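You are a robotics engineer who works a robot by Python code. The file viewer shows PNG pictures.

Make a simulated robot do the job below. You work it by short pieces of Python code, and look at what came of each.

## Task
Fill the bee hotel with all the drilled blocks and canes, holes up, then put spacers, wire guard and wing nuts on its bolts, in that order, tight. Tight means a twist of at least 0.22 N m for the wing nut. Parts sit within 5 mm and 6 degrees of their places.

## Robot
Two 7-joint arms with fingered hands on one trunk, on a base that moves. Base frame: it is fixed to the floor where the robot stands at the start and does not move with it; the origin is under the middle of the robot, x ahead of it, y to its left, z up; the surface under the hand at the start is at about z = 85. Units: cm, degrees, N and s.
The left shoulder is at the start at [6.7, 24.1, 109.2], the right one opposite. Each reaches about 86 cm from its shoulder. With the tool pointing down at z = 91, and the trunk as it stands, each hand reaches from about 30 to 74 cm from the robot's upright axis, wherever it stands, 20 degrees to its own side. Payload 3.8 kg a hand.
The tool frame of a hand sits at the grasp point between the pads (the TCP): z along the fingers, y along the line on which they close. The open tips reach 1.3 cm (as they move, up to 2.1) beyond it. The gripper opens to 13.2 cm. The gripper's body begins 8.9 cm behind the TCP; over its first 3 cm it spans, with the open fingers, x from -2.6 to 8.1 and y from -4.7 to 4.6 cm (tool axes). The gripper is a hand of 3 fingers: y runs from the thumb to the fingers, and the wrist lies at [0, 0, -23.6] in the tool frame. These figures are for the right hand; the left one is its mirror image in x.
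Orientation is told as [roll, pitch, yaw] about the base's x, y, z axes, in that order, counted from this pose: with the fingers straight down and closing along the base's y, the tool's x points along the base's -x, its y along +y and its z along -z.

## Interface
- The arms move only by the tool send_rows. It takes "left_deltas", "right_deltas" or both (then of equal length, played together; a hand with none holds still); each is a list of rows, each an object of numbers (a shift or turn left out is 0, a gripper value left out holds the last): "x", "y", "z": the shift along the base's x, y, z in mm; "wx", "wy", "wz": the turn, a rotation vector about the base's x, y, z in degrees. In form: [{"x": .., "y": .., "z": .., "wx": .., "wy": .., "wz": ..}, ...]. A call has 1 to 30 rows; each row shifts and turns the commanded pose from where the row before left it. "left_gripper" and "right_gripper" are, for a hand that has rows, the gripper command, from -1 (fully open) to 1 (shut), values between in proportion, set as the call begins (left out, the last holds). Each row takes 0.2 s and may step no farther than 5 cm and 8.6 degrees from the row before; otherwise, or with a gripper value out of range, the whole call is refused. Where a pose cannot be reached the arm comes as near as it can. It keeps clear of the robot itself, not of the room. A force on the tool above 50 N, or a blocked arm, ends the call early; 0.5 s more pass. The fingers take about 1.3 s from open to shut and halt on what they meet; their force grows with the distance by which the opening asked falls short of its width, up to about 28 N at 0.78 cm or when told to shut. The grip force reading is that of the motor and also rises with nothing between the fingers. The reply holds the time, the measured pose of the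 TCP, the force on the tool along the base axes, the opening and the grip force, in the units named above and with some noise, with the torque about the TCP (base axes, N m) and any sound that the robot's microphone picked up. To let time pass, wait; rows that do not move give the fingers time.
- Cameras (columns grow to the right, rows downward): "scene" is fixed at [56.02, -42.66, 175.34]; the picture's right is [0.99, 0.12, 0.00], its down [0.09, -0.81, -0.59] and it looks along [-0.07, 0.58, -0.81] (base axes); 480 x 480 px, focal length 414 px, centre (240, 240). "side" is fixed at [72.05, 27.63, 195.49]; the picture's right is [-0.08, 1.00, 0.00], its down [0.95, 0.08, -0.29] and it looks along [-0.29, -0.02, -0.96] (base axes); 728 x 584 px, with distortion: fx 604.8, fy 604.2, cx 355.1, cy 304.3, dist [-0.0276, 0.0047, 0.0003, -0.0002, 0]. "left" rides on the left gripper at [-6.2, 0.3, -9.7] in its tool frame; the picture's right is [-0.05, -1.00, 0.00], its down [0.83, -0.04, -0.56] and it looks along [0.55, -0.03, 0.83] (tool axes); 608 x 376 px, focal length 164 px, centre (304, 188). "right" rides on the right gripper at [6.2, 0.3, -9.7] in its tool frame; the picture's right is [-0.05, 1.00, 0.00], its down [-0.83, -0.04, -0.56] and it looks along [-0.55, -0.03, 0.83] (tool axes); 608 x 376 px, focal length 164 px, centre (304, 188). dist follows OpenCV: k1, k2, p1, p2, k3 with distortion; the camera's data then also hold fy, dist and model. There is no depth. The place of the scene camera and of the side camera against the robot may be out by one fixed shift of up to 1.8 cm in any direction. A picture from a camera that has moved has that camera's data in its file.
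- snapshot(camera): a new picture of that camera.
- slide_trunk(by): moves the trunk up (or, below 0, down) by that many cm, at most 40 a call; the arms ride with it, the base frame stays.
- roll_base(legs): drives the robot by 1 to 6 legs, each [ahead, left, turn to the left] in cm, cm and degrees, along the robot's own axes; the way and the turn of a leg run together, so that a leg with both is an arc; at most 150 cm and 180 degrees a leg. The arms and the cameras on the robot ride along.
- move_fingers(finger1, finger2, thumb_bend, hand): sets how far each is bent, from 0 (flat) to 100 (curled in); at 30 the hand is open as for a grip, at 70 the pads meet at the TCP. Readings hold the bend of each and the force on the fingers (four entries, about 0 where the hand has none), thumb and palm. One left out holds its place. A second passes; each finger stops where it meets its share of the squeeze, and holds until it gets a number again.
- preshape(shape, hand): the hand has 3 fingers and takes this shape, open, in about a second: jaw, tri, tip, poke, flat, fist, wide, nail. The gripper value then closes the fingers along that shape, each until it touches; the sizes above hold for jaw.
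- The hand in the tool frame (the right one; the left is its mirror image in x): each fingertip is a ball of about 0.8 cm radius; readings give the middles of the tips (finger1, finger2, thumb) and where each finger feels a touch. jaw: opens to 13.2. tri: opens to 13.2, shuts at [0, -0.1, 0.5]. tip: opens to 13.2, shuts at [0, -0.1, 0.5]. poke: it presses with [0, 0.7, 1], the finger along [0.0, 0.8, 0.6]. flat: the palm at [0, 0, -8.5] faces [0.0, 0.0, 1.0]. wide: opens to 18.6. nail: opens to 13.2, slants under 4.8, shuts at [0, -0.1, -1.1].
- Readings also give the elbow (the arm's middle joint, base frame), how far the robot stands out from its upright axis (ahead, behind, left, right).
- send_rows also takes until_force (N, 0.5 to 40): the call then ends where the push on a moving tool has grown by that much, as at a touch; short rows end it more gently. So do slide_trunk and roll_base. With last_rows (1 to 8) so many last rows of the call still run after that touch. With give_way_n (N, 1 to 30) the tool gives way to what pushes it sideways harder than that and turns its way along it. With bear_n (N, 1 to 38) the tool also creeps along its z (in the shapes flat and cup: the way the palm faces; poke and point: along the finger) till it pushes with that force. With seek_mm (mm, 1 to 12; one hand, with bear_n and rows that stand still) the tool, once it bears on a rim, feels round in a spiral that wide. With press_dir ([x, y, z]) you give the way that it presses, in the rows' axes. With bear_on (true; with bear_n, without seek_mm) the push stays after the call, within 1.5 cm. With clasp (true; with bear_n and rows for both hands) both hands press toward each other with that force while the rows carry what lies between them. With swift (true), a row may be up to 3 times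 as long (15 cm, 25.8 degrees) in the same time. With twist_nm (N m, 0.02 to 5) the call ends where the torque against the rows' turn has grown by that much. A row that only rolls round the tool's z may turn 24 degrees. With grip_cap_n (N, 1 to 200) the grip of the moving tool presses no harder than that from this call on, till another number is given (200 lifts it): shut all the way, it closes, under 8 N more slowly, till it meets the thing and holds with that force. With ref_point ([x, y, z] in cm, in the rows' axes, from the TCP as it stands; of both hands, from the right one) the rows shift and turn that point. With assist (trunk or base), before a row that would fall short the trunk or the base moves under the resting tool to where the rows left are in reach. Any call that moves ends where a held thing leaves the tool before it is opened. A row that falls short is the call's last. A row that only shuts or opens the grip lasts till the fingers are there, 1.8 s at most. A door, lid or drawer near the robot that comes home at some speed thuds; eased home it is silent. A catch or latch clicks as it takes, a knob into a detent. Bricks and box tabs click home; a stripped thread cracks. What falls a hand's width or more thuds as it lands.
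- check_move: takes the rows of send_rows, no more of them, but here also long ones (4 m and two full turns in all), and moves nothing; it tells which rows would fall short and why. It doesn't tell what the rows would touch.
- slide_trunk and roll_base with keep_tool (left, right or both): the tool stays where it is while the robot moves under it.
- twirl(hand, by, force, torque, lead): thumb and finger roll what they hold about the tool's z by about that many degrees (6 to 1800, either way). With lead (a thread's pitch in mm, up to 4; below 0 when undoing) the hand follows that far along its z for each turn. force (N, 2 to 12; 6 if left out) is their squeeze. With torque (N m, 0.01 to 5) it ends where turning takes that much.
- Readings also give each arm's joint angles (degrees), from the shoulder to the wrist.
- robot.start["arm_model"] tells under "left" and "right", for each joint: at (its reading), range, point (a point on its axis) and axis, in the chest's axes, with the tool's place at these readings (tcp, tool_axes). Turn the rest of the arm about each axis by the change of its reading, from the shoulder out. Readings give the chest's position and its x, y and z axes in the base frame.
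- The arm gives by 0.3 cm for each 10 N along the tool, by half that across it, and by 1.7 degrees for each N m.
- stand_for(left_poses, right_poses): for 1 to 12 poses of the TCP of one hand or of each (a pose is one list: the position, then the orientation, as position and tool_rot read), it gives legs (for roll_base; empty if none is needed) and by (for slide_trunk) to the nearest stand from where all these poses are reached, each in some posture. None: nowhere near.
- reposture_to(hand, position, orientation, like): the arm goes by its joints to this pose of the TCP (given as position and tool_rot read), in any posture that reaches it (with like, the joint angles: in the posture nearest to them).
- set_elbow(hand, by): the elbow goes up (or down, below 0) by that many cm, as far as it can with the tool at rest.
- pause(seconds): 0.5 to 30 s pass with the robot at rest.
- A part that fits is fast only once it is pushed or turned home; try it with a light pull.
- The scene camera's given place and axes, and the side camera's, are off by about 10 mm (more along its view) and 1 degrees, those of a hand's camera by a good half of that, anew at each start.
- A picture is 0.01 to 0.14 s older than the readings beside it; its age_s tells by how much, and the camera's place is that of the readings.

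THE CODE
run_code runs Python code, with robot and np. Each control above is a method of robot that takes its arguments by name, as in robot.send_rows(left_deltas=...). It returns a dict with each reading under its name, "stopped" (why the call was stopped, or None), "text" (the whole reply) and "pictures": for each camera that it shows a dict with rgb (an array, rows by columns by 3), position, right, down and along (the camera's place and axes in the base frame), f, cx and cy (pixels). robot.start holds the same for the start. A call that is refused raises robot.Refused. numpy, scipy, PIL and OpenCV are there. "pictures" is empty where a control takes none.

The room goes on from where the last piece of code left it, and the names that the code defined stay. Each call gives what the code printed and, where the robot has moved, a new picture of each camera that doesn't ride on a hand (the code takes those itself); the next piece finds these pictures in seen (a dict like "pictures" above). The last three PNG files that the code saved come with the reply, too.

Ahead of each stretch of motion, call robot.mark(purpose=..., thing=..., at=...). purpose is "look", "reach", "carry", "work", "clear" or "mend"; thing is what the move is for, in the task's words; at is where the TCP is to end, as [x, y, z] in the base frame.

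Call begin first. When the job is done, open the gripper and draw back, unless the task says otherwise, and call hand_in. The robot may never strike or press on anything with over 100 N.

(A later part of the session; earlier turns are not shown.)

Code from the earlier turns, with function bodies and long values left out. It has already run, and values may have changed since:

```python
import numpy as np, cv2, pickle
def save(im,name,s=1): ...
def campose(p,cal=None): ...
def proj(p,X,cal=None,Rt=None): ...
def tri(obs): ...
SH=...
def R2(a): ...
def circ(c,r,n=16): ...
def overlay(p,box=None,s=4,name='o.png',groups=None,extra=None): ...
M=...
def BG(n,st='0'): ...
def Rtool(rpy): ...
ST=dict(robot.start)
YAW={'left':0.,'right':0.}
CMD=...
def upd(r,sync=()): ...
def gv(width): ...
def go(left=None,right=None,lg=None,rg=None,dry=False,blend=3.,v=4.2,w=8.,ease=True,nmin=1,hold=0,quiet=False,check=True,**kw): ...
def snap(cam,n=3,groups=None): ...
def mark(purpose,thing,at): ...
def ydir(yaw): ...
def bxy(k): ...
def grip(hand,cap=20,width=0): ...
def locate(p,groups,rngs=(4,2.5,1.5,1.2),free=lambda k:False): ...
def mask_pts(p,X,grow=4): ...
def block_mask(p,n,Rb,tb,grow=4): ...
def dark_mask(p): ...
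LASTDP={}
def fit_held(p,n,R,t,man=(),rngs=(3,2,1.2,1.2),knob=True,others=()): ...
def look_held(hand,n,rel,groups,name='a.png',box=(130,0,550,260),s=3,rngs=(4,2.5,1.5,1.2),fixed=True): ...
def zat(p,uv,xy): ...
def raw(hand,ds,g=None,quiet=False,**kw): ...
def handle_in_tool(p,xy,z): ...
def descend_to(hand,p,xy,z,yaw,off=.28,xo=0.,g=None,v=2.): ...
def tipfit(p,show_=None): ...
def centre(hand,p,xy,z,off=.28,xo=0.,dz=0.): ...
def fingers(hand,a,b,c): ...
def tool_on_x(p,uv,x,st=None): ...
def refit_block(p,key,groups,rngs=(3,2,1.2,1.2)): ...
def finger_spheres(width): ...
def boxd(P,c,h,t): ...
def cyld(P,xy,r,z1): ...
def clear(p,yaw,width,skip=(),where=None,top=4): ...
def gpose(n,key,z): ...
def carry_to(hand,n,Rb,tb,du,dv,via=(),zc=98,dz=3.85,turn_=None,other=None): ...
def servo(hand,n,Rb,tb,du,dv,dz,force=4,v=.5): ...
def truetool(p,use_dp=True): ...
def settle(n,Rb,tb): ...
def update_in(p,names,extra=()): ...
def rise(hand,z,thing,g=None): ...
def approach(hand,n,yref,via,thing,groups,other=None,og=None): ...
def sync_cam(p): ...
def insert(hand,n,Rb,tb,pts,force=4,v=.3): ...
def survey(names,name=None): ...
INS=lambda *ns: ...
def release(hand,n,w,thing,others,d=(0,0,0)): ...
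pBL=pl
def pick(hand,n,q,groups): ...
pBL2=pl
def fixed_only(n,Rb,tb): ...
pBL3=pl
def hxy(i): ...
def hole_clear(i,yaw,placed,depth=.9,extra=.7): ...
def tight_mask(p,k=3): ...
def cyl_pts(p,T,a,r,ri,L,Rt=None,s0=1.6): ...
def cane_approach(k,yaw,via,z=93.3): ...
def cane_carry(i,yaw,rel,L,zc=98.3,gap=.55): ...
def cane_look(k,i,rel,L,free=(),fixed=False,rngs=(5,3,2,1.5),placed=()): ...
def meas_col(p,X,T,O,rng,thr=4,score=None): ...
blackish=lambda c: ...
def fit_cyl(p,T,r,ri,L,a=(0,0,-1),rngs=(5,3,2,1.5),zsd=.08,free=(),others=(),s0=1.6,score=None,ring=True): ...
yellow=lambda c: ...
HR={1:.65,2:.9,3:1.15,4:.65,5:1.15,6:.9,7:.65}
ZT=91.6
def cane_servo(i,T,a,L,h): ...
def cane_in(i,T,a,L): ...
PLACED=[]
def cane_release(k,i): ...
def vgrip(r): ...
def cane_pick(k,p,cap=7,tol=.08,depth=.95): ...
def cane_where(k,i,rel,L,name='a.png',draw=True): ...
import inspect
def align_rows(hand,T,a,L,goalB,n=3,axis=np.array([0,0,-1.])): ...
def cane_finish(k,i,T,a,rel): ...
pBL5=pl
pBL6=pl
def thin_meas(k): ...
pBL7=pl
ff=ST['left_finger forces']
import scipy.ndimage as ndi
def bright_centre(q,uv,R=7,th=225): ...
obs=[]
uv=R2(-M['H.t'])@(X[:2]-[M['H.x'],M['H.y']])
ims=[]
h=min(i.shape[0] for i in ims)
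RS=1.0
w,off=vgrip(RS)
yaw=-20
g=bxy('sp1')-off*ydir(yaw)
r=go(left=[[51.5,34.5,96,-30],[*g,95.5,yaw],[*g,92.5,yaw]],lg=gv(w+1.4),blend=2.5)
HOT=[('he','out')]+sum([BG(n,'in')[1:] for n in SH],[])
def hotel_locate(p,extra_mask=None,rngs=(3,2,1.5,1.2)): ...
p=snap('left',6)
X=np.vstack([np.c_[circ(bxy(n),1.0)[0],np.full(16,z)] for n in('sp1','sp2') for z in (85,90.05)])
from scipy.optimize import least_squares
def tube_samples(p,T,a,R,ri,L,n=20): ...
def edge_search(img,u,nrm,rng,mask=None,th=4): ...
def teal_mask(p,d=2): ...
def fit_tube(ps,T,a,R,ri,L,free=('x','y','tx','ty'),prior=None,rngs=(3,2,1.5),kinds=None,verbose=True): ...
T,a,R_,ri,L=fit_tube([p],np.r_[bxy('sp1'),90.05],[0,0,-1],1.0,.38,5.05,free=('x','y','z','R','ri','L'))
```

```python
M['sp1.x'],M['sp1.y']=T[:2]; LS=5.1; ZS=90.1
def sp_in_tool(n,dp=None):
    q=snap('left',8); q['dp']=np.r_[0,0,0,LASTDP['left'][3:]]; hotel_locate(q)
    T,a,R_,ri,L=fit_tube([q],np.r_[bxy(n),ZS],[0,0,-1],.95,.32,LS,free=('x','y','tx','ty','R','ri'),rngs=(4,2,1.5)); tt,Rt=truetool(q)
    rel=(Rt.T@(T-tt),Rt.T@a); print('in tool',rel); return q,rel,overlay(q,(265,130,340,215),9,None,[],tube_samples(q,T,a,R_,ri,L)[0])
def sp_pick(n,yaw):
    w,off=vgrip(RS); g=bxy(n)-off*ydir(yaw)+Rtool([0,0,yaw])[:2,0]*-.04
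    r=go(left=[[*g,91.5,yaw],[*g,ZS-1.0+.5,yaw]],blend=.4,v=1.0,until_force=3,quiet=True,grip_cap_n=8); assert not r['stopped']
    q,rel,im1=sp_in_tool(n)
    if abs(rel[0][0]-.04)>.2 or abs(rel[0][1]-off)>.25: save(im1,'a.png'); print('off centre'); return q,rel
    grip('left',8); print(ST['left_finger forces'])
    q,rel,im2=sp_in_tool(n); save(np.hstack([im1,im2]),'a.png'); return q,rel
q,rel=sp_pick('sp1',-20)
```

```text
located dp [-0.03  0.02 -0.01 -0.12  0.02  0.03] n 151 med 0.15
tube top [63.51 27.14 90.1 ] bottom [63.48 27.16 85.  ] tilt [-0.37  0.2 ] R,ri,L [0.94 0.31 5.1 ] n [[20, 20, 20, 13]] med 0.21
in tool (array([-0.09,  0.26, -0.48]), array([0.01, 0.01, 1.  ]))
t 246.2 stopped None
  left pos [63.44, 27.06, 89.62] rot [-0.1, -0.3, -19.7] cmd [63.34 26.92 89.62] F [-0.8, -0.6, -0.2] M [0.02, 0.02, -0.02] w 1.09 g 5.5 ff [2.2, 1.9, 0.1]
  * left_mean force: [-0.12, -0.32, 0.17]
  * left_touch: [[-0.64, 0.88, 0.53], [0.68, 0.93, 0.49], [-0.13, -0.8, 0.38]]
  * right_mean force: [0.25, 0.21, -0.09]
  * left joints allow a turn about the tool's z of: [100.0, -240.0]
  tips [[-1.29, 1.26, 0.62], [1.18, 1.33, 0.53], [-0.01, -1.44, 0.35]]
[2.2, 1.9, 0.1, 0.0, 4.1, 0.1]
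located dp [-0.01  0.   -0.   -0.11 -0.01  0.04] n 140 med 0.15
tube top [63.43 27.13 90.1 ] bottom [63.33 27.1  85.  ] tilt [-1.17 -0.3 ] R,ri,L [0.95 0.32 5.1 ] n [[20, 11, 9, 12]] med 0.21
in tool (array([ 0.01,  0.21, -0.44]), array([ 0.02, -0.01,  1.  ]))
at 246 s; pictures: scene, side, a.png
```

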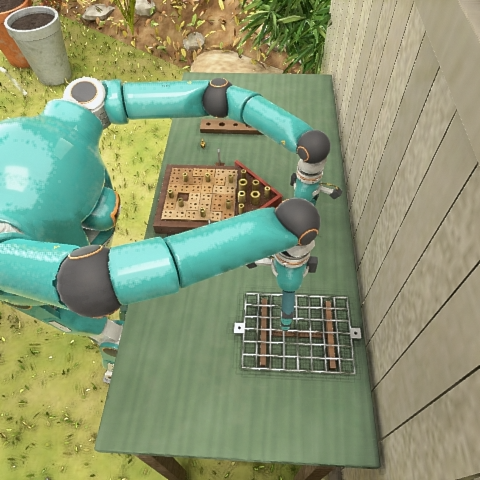

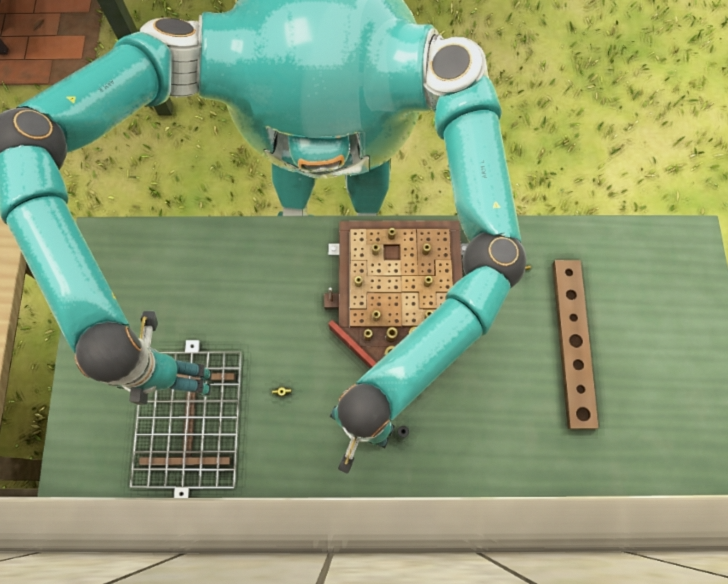

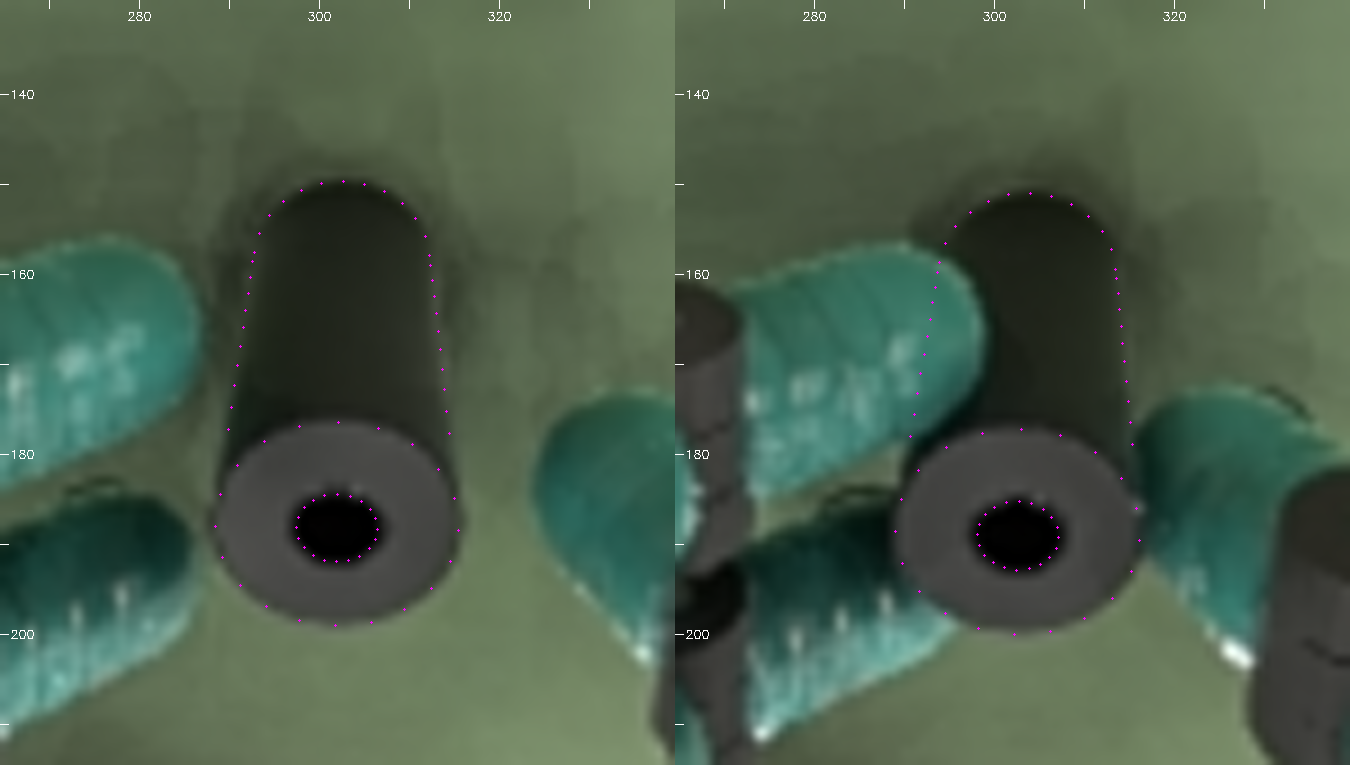

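```python
def sp_carry(b,yaw,rel,gap=1.0,zc=100.6):
    p0=CMD['left']['p']; y0=YAW['left']; R=Rtool([0,0,yaw]); bb=R@(rel[0]+rel[1]*LS); g=np.r_[bxy(b),M[b+'.z']+gap]-bb
    mark('carry','spacer',[g[0],g[1],91.7]); d=g[:2]-p0[:2]; d/=np.linalg.norm(d)
    r=go(left=[[p0[0],p0[1],95,y0],[*(p0[:2]+6*d),zc-.8,y0+.2*(yaw-y0)],[*g[:2],zc+.6,yaw],[*g,yaw]],blend=2.2,v=3.6); assert not r['stopped']; print(ST['left_finger forces'],ST['left_fingertips'])
def tube_mask(p,T,a,L,R=1.1):
    return mask_pts(p,np.vstack([np.c_[circ(c[:2],R)[0],np.full(16,c[2])] for c in(T,T+a*L)]),3)
def sp_look(b,rel,refit=True,fixed=True):
    p=snap('left',6); p['dp']=LASTDP['left'].copy(); tt,Rt=truetool(p); T=tt+Rt@rel[0]; a=Rt@rel[1]
    hotel_locate(p,tube_mask(p,T,a,LS)); tt,Rt=truetool(p); T=tt+Rt@rel[0]; a=Rt@rel[1]
    if refit:
        T,a,R_,ri,L=fit_tube([p],T,a,.95,.32,LS,free=('x','y','z','tx','ty'),prior=dict(z=.02),rngs=(4,2,1.5)); rel=(Rt.T@(T-tt),Rt.T@a); print('in tool',rel)
    B=T+a*LS; print('top',T,'bottom off bolt',B[:2]-bxy(b),'height',round(B[2]-M[b+'.z'],2),'tilt',np.degrees(a[:2]))
    X=np.vstack([tube_samples(p,T,a,.95,.32,LS)[0]]+[np.c_[circ(bxy(b),.3)[0],np.full(16,z)] for z in(87,)])
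    im=overlay(p,(250,85,360,215),7,None,extra=X)
    if fixed:
        Ls=[]
        for q in (snap('scene',3),snap('side',3)):
            u=proj(q,B).round().astype(int); Ls.append(overlay(q,(u[0]-22,u[1]-22,u[0]+23,u[1]+23),10,None,[],np.vstack([tube_samples(q,T,a,1,.32,LS)[0],[[*bxy(b),z] for z in(87,89,91,93.7)]])))
        Ls=np.vstack(Ls); im=np.hstack([im[:len(Ls)],Ls])
    save(im,'a.png'); return p,T,a,rel
sp_carry('bR',-20,rel)
pl,T,a,rel=sp_look('bR',rel)
```

```text
t 248.9 stopped None
  left pos [39.95, 19.63, 99.31] rot [0.3, -0.1, -20.3] cmd [39.97 19.55 99.35] F [-0.6, 0.1, 0.3] M [-0.02, 0.02, 0.01] w 1.08 g 7.8 ff [4.5, 3.4, 0.0]
  * left_touch: [[-0.72, 0.95, 0.51], [0.62, 0.89, 0.47], [-0.05, -0.82, 0.45]]
  * left joints allow a turn about the tool's z of: [150.0, -200.0]
[4.5, 3.4, 0.0, 0.0, 7.3, 0.1] [[-1.16, 1.24, 0.55], [1.24, 1.27, 0.45], [0.02, -1.43, 0.35]]
located dp [ 0.09  0.06 -0.01 -0.01  0.13  0.12] n 126 med 0.07
tube top [40.05 19.73 99.85] bottom [39.86 19.58 94.76] tilt [-2.07 -1.72] R,ri,L [0.95 0.32 5.1 ] n [[20, 11, 9, 13]] med 0.17
in tool (array([ 0.01,  0.3 , -0.46]), array([ 0.03, -0.04,  1.  ]))
top [40.05 19.73 99.85] bottom off bolt [-0.06 -0.17] height 1.06 tilt [-2.07 -1.72]
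at 249 s; pictures: scene, side, a.png
```

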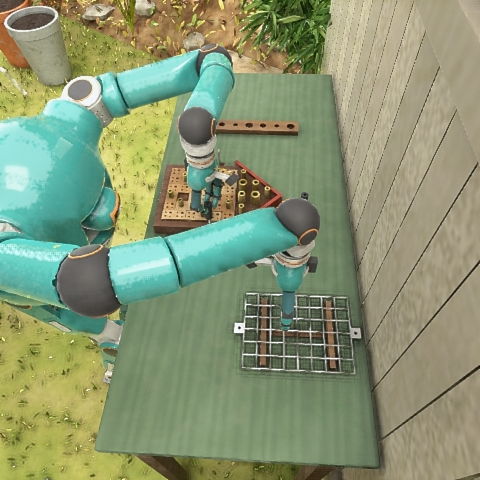

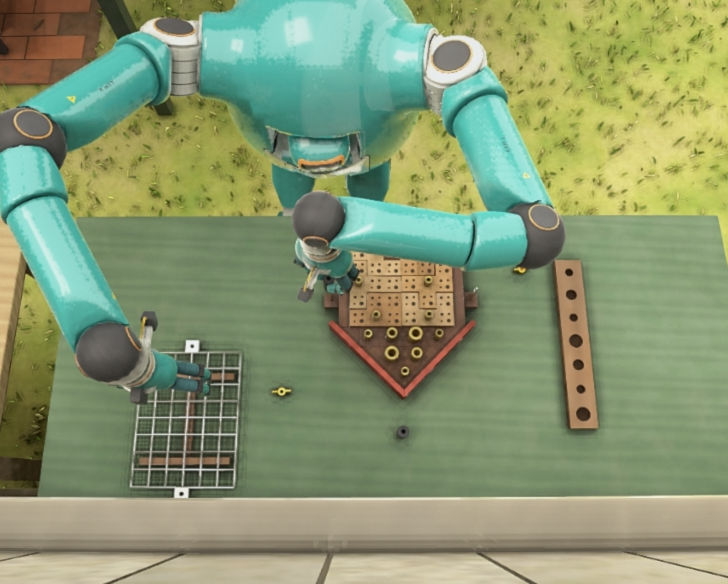

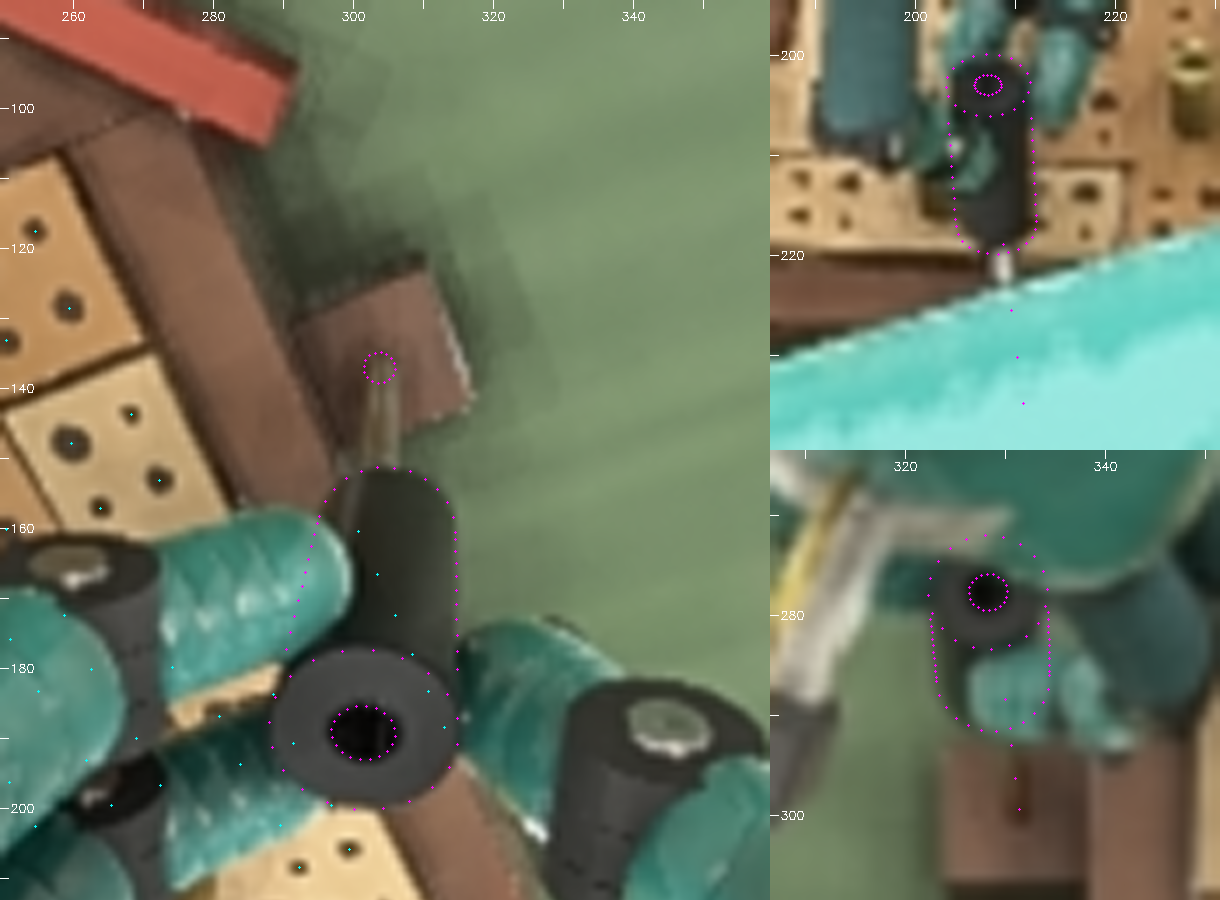

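```python
M['bR.y']-=.03; M['bR.x']-=.01
def sp_align(b,T,a,h=.3):
    d,w,Rw=align_rows('left',T,a,LS,np.r_[bxy(b),M[b+'.z']+h]); print('align',d,w)
    r=raw('left',[np.r_[d[:2]*.45,d[2]*.2,w*.45],np.r_[d[:2]*.4,d[2]*.35,w*.4],np.r_[d[:2]*.15,d[2]*.3,w*.15],[0,0,d[2]*.15]],until_force=2.5,quiet=True); assert not r['stopped']
sp_align('bR',T,a)
pl,T,a,rel=sp_look('bR',rel)
```

```text
align [-0.12  0.   -0.76] [ 1.72 -2.07  0.  ]
located dp [ 0.04  0.09 -0.01 -0.01  0.04  0.11] n 126 med 0.07
tube top [39.93 19.83 99.12] bottom [39.9  19.86 94.02] tilt [-0.33  0.33] R,ri,L [0.95 0.32 5.1 ] n [[20, 11, 9, 13]] med 0.16
in tool (array([ 0.01,  0.3 , -0.47]), array([ 0.03, -0.04,  1.  ]))
top [39.93 19.83 99.12] bottom off bolt [-0.01  0.13] height 0.32 tilt [-0.33  0.33]
at 250 s; pictures: scene, side, a.png
```

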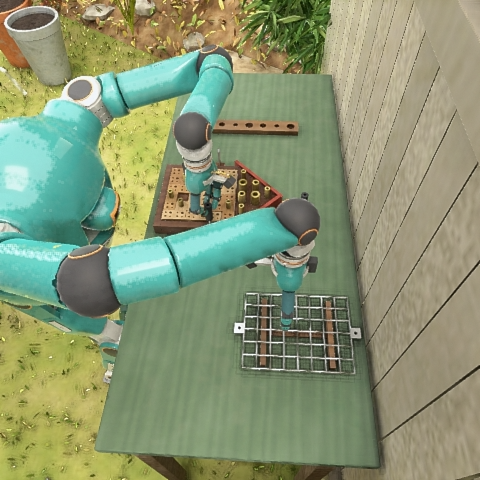

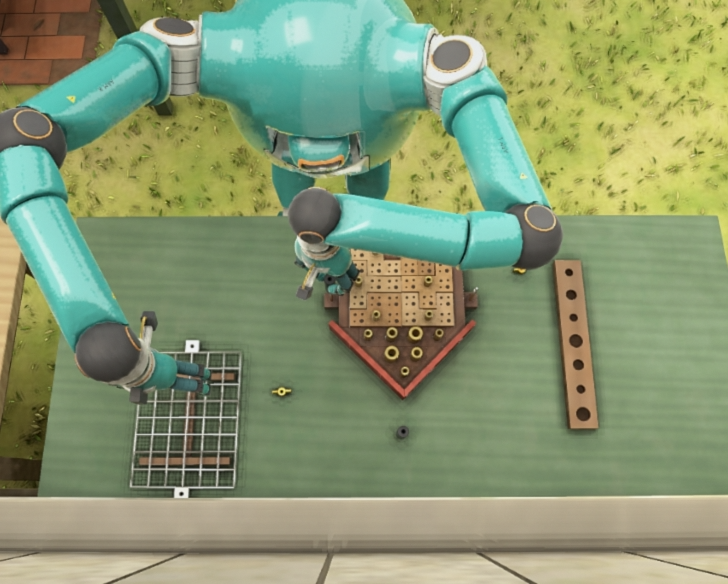

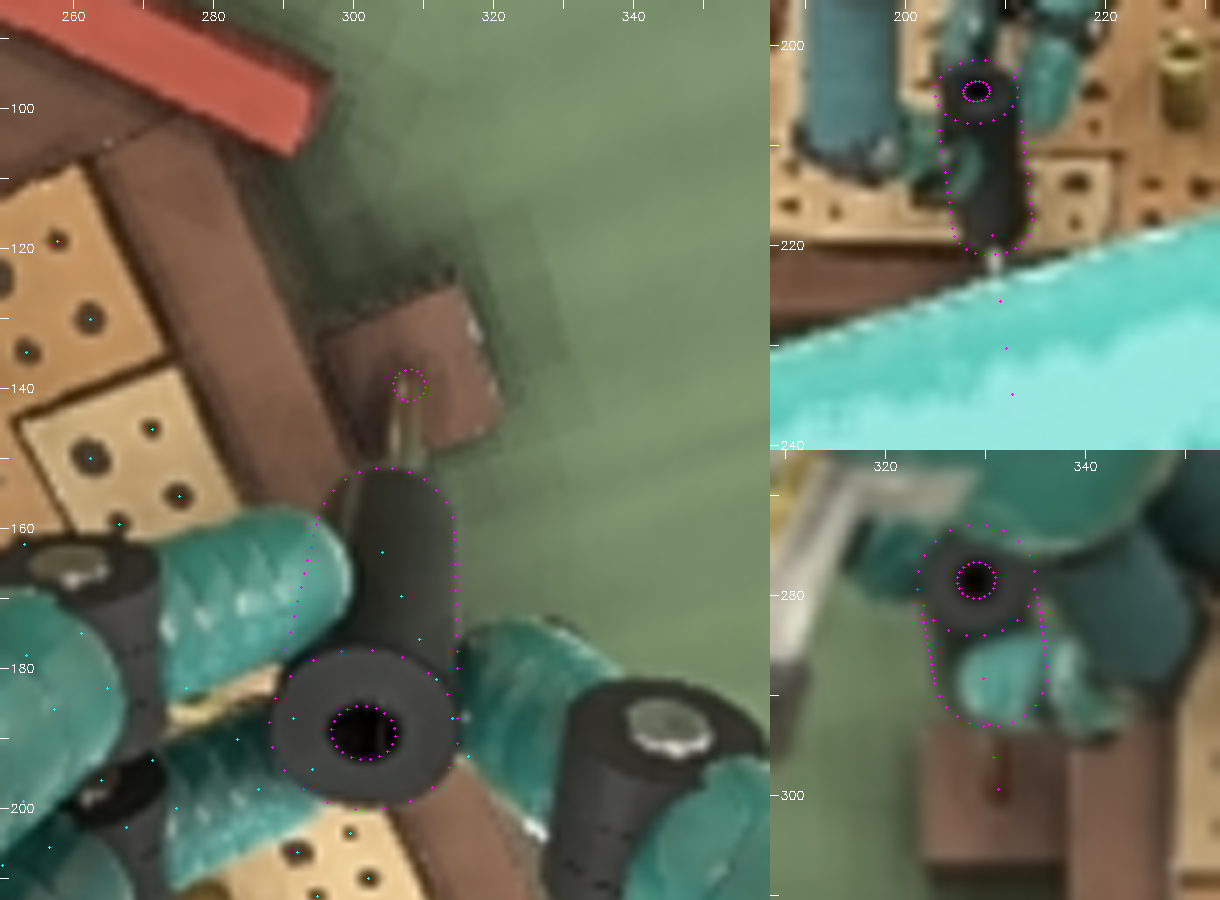

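```python
def sp_enter(b,T,a,depth=1.0):
    B=T+a*LS; d=bxy(b)-B[:2]; h=B[2]-M[b+'.z']
    rows=[[*(d*.7),-max(0,h-.1)*.4],[*(d*.3),-max(0,h-.1)*.6]]+[[0,0,-.15]]*2+[[0,0,-(depth-.2)/3]]*3
    return raw('left',rows,until_force=2.5)
r=sp_enter('bR',T,a)
pl,T,a,rel2=sp_look('bR',rel)
```

```text
t 251.9 stopped None
  left pos [39.81, 19.47, 97.26] rot [2.7, -1.2, -20.3] cmd [39.86 19.43 97.32] F [0.0, -0.3, 0.0] M [0.03, -0.03, 0.0] w 1.08 g 8.2 ff [4.5, 3.4, 0.0]
  * left_touch: [[-0.63, 0.96, 0.53], [0.73, 0.85, 0.47], [-0.12, -0.79, 0.39]]
  * left joints allow a turn about the tool's z of: [150.0, -190.0]
  tips [[-1.16, 1.24, 0.55], [1.24, 1.27, 0.45], [0.02, -1.43, 0.35]] [67.0, 67.0, 66.0] [4.5, 3.4, 0.0, 0.0, 7.2, 0.0]
located dp [ 0.05  0.05 -0.03 -0.03  0.1   0.03] n 129 med 0.09
tube top [39.93 19.7  97.8 ] bottom [39.91 19.73 92.7 ] tilt [-0.23  0.33] R,ri,L [0.95 0.32 5.1 ] n [[20, 11, 9, 12]] med 0.24
in tool (array([-0.01,  0.3 , -0.49]), array([ 0.03, -0.04,  1.  ]))
top [39.93 19.7  97.8 ] bottom off bolt [0.   0.01] height -1.0 tilt [-0.23  0.33]
at 252 s; pictures: scene, side, a.png
```

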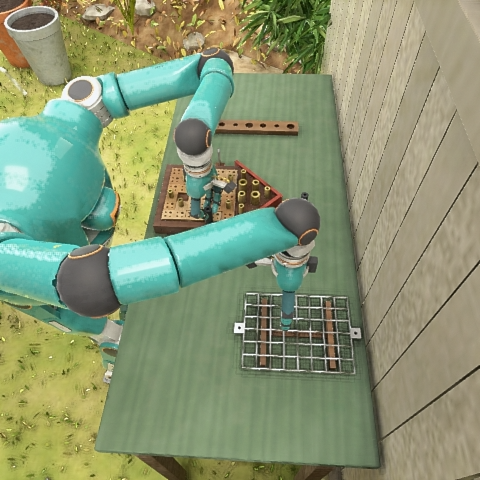

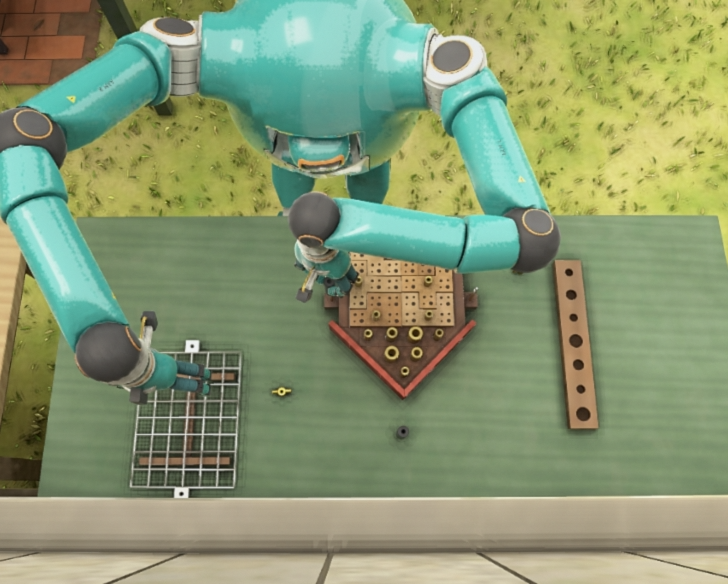

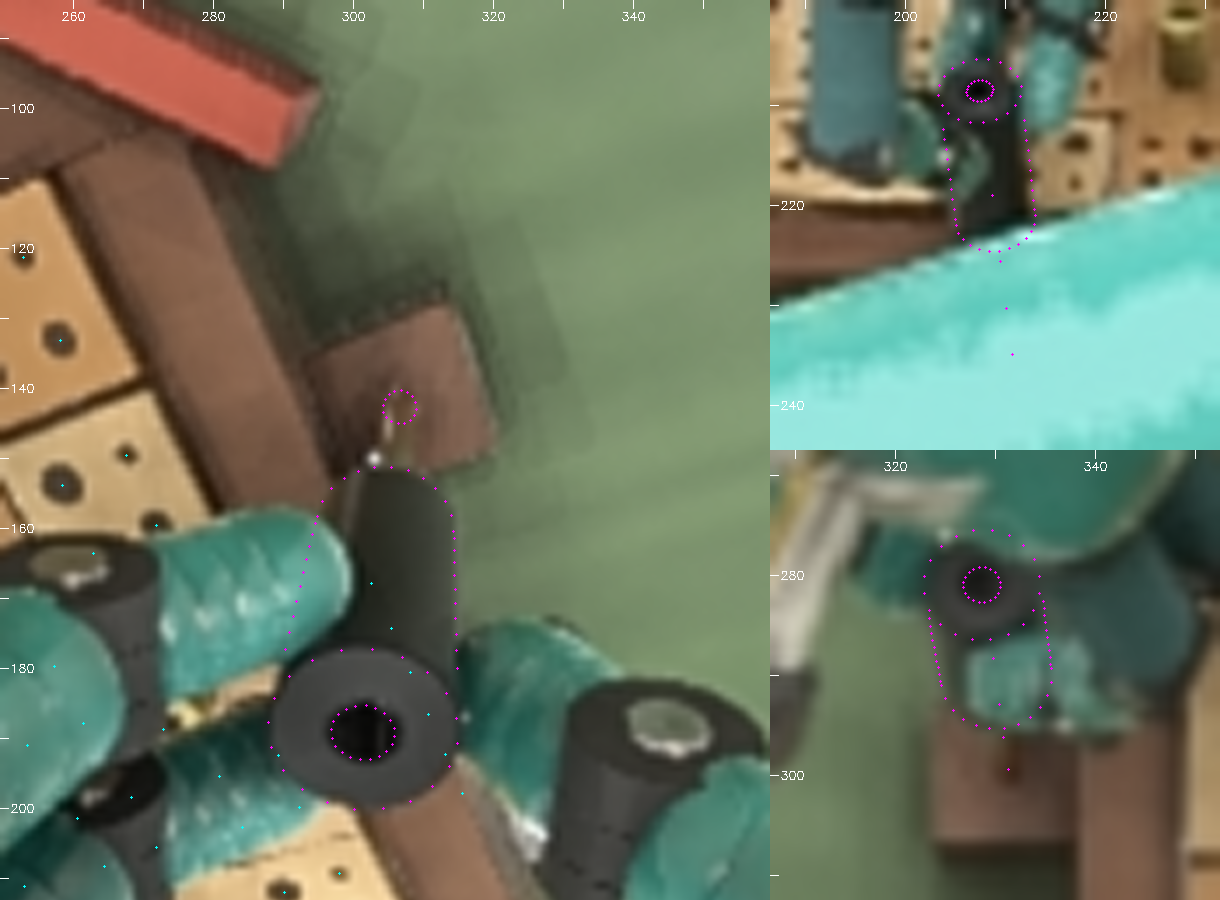

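```python
def sp_slide(b,T,a):
    B=T+a*LS; h=B[2]-87.0; d=bxy(b)-T[:2]
    rows=[[*(d*.5),-.4],[*(d*.5),-.5]]+[[0,0,-(h-1.4)/9]]*9+[[0,0,-.25],[0,0,-.15],[0,0,-.1],[0,0,-.1]]
    return raw('left',rows,until_force=3.5)
r=sp_slide('bR',T,a)
pl,T,a,rel2=sp_look('bR',rel); pBR=pl
```

```text
t 255.1 stopped None
  left pos [39.84, 19.61, 91.62] rot [2.7, -1.2, -20.4] cmd [39.81 19.46 91.49] F [-0.1, -0.6, 1.7] M [0.0, 0.04, 0.01] w 1.1 g 7.8 ff [5.7, 3.4, 0.0]
  * left_touch: [[-0.68, 0.82, 0.49], [0.66, 0.91, 0.42], [-0.13, -0.78, 0.45]]
  * left joints allow a turn about the tool's z of: [150.0, -190.0]
  tips [[-1.16, 1.24, 0.6], [1.24, 1.27, 0.45], [0.02, -1.43, 0.35]] [68.0, 67.0, 66.0] [5.7, 3.4, 0.0, 0.1, 8.1, 0.0]
located dp [ 0.15 -0.05  0.08  0.04  0.18  0.08] n 128 med 0.08
tube top [39.89 19.74 92.03] bottom [39.92 19.69 86.93] tilt [ 0.31 -0.53] R,ri,L [0.95 0.32 5.1 ] n [[18, 13, 8, 13]] med 0.21
in tool (array([ 0.02,  0.26, -0.47]), array([ 0.01, -0.05,  1.  ]))
top [39.89 19.74 92.03] bottom off bolt [ 0.01 -0.03] height -6.77 tilt [ 0.31 -0.53]
at 255 s; pictures: scene, side, a.png
```

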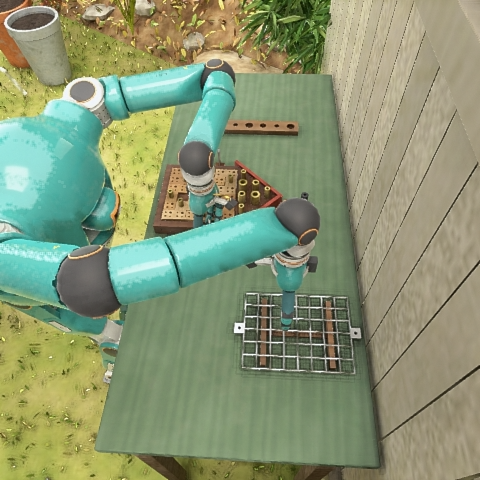

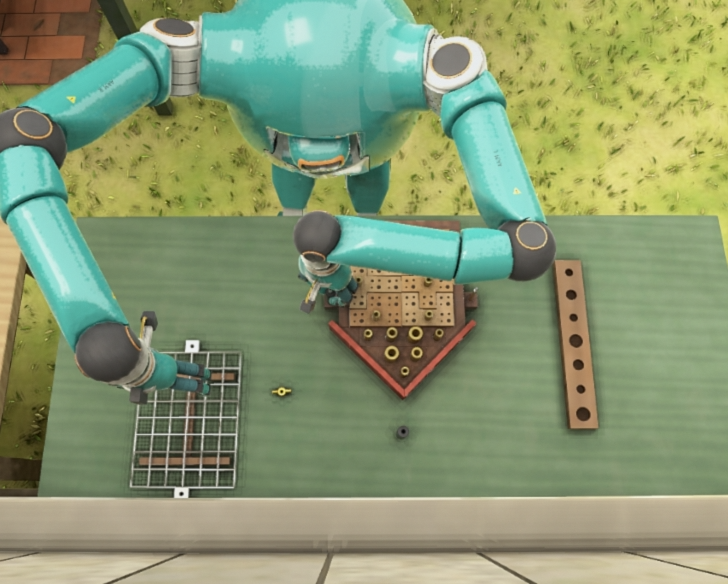

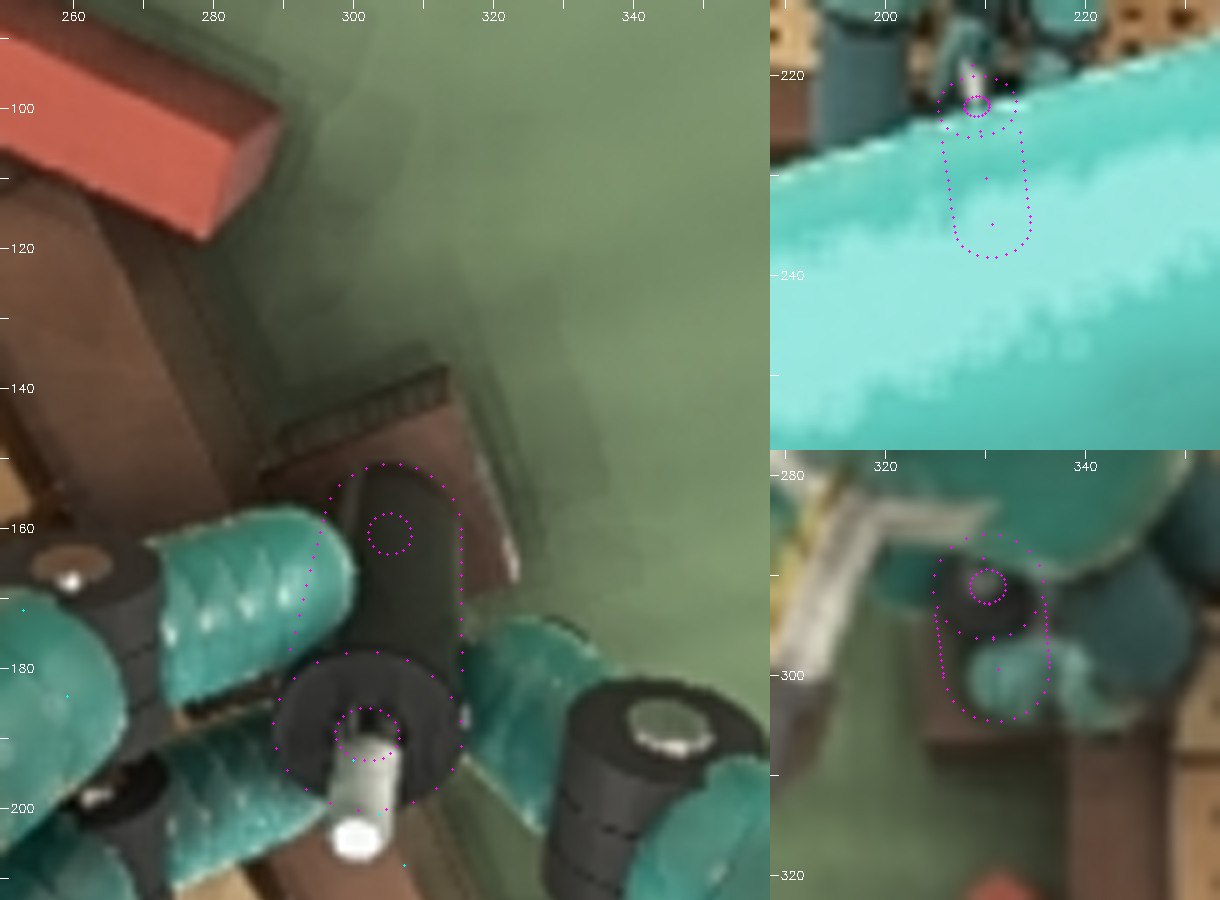

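```python
def sp_release():
    w,off=vgrip(RS); p0=CMD['left']['p']; mark('clear','spacer',[p0[0],p0[1],95.6])
    r=raw('left',[[0,0,0],[0,0,.1],[0,0,1.2],[0,0,2.7]],g=gv(w+.9),quiet=True); print(r['stopped'],ST['left_width'],ST['left_finger forces']); assert not r['stopped']
sp_release()
w,off=vgrip(RS); yaw=-20; g=bxy('sp2')-off*ydir(yaw); mark('reach','spacer',[*g,89.6])
r=go(left=[[42,21,97,-20],[*g,96,yaw],[*g,92.5,yaw]],lg=gv(w+1.4),blend=2.5); assert not r['stopped']
p=snap('left',6); hotel_locate(p); pl=p
T,a,R_,ri,L=fit_tube([p],np.r_[bxy('sp2'),ZS],[0,0,-1],.95,.32,LS,free=('x','y','R','ri'),rngs=(4,2,1.5))
overlay(p,(220,120,400,300),5,'a.png',extra=tube_samples(p,T,a,R_,ri,L)[0]); print(handle_in_tool(p,T[:2],T[2])); M['sp2.x'],M['sp2.y']=T[:2]
```

```text
None 2.29 [0.0, 0.0, 0.0, 0.1, 0.1, 0.1]
t 259.4 stopped None
  left pos [63.24, 34.22, 92.41] rot [-0.2, -0.1, -20.0] cmd [63.48 33.91 92.5 ] F [0.3, -0.7, 0.2] M [-0.01, -0.02, -0.01] w 2.83 g 0.0 ff [0.1, 0.0, 0.1]
  * left joints allow a turn about the tool's z of: [100.0, -240.0]
located dp [ 0.03 -0.03 -0.1   0.03 -0.05  0.05] n 121 med 0.1
tube top [63.66 34.15 90.1 ] bottom [63.66 34.15 85.  ] tilt [0. 0.] R,ri,L [0.95 0.32 5.1 ] n [[20, 20, 20, 13]] med 0.14
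[-0.18  0.37  2.39]
at 259 s; pictures: scene, side, a.png
```

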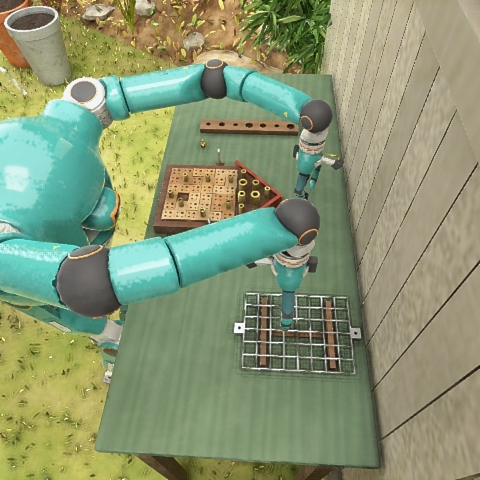

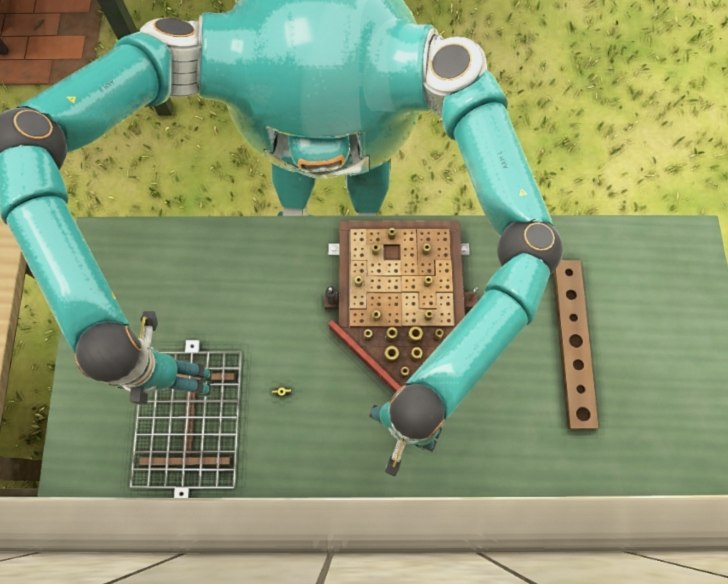

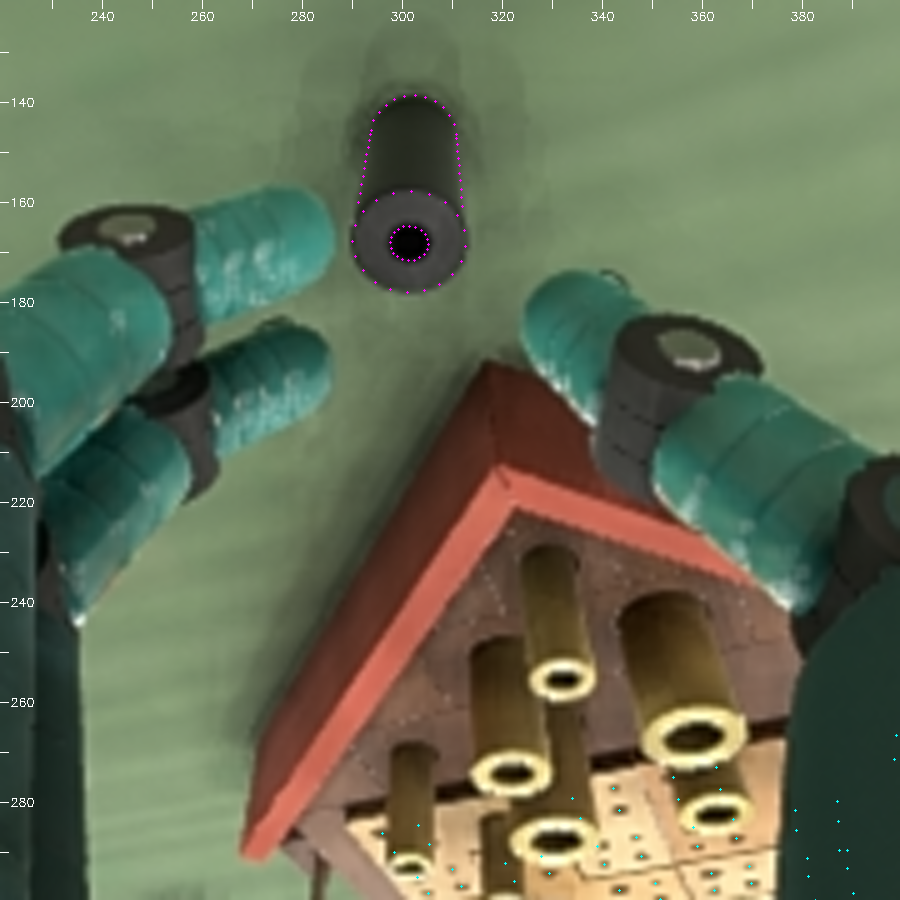

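```python
q,rel=sp_pick('sp2',-20)
ff=ST['left_finger forces']; assert ff[0]>1.2 and ff[1]>1.2 and ff[4]>3
import shutil; shutil.copy('a.png','b.png')
rel=(rel[0]+[0,.08,0],np.array([rel[1][0],-.04,1.]))
sp_carry('bL',20,rel)
pl,T,a,rel=sp_look('bL',rel)
```

```text
located dp [ 0.04 -0.05  0.06 -0.02  0.    0.11] n 97 med 0.15
tube top [63.6  34.17 90.1 ] bottom [63.56 34.18 85.  ] tilt [-0.45  0.12] R,ri,L [0.95 0.31 5.1 ] n [[20, 20, 20, 13]] med 0.18
in tool (array([ 0.16,  0.22, -0.55]), array([ 0.01, -0.  ,  1.  ]))
t 262.3 stopped None
  left pos [63.68, 34.09, 89.54] rot [0.0, -0.1, -20.1] cmd [63.68 33.91 89.55] F [-0.2, -0.2, -0.3] M [0.0, -0.01, 0.03] w 1.12 g 4.4 ff [1.0, 1.0, 0.0]
  * left_mean force: [-0.13, 0.28, 0.1]
  * left_touch: [[-0.69, 0.47, 0.57], [0.92, 0.73, 0.45], [0.0, -1.02, 0.4]]
  * right_mean force: [0.18, 0.07, -0.37]
  * left joints allow a turn about the tool's z of: [90.0, -240.0]
  tips [[-1.18, 1.08, 0.58], [1.19, 1.37, 0.44], [-0.02, -1.83, 0.44]]
[1.0, 1.0, 0.0, 0.1, 1.9, 0.0]
located dp [-0.02 -0.05  0.01  0.01  0.04  0.08] n 89 med 0.11
tube top [63.51 33.97 90.1 ] bottom [63.46 34.03 85.  ] tilt [-0.52  0.73] R,ri,L [0.94 0.31 5.1 ] n [[20, 12, 9, 10]] med 0.15
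in tool (array([ 0.12,  0.01, -0.56]), array([0.01, 0.01, 1.  ]))
Traceback (most recent call last):
  File "code116", line 2, in <module>
    ff=ST['left_finger forces']; assert ff[0]>1.2 and ff[1]>1.2 and ff[4]>3
                                        ^^^^^^^^^^^^^^^^^^^^^^^^^^^^^^^^^^^
AssertionError
at 262 s; pictures: scene, side, a.png
```

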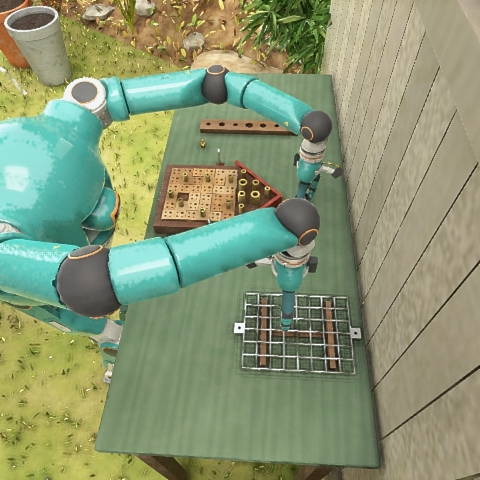

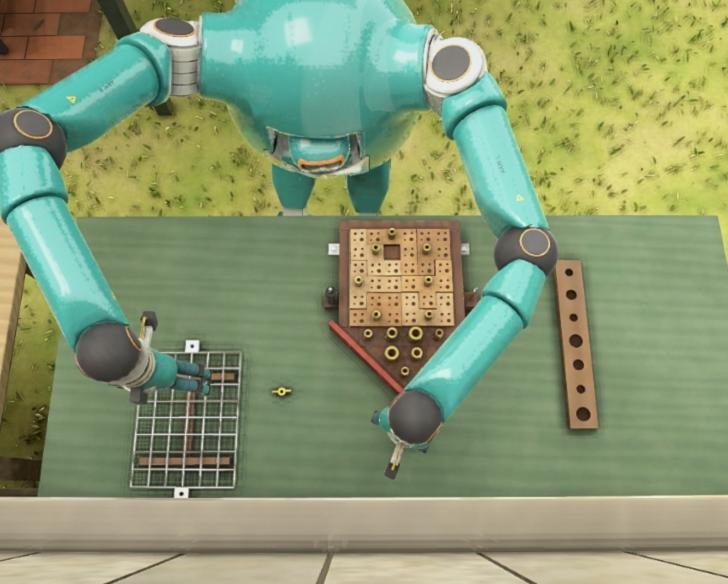

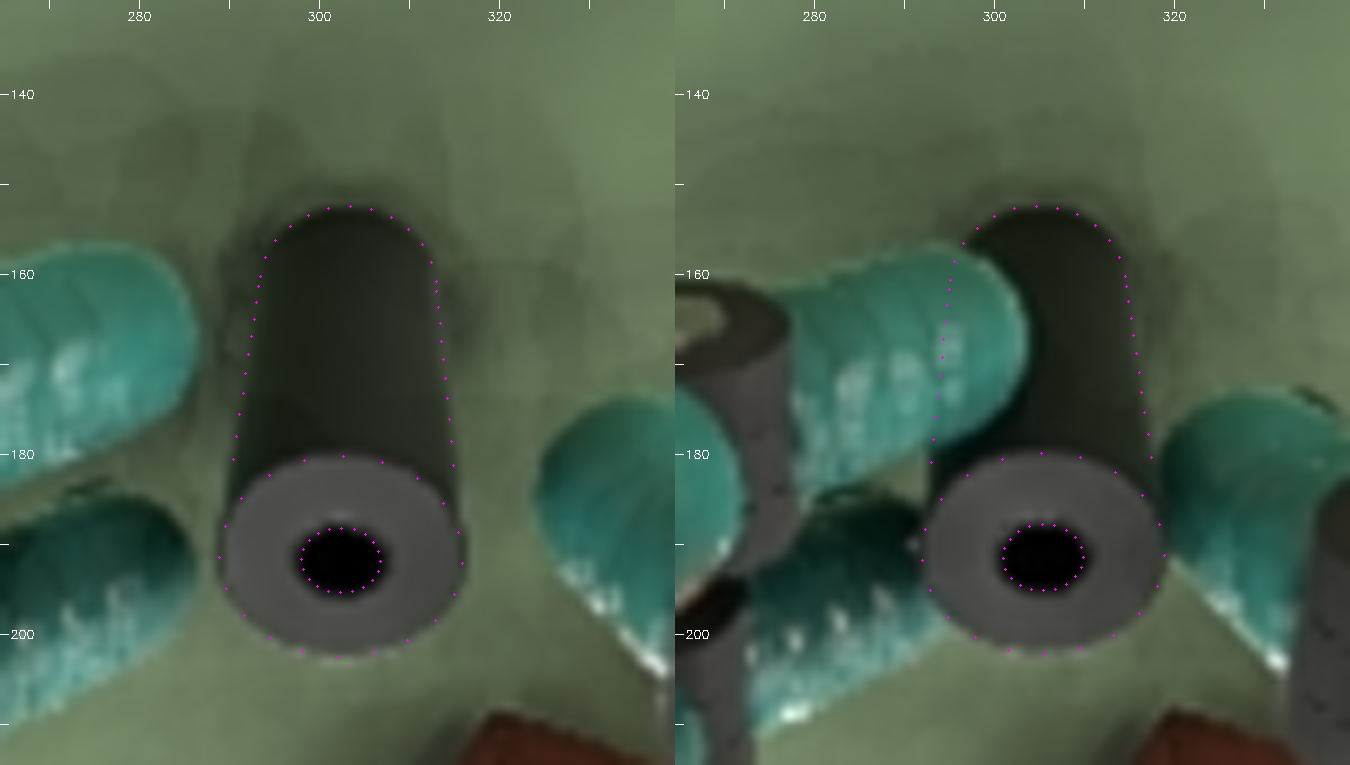

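```python
upd(robot.pause(seconds=.5)); ff=ST['left_finger forces']; print(ff,ST['left_fingertips']); assert ff[0]>1.5 and ff[1]>1.5 and ff[4]>3
q,rel,im=sp_in_tool('sp2')
rel=(rel[0],np.array([rel[1][0],-.03,1.]))
sp_carry('bL',20,rel)
pl,T,a,rel=sp_look('bL',rel)
```

```text
[1.9, 2.3, 0.0, 0.0, 4.4, 0.0] [[-1.17, 1.02, 0.48], [1.19, 1.37, 0.44], [-0.03, -1.76, 0.36]]
located dp [ 0.03 -0.04  0.07 -0.07 -0.05  0.08] n 97 med 0.17
tube top [63.52 34.03 90.1 ] bottom [63.53 34.06 85.  ] tilt [0.08 0.4 ] R,ri,L [0.95 0.31 5.1 ] n [[20, 14, 8, 10]] med 0.24
in tool (array([ 0.18,  0.06, -0.53]), array([0.  , 0.01, 1.  ]))
t 265.8 stopped None
  left pos [38.25, 45.98, 99.26] rot [0.2, 0.3, 19.8] cmd [38.14 45.86 99.27] F [-0.1, 0.3, 0.1] M [0.05, -0.01, -0.01] w 1.23 g 5.3 ff [2.4, 2.8, 0.0]
  * left_touch: [[-0.73, 0.47, 0.5], [0.94, 0.77, 0.53], [-0.01, -0.99, 0.44]]
  * left joints allow a turn about the tool's z of: [150.0, -190.0]
[2.4, 2.8, 0.0, 0.0, 4.8, 0.0] [[-1.17, 1.02, 0.48], [1.19, 1.37, 0.44], [-0.02, -1.59, 0.37]]
located dp [ 0.08  0.12  0.02  0.03 -0.01 -0.  ] n 170 med 0.07
tube top [37.95 45.85 99.7 ] bottom [37.92 45.75 94.6 ] tilt [-0.4  -1.08] R,ri,L [0.95 0.32 5.1 ] n [[20, 13, 8, 11]] med 0.11
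in tool (array([ 0.17,  0.07, -0.53]), array([ 0.01, -0.02,  1.  ]))
top [37.95 45.85 99.7 ] bottom off bolt [-0.06  0.05] height 0.9 tilt [-0.4  -1.08]
at 266 s; pictures: scene, side, a.png
```

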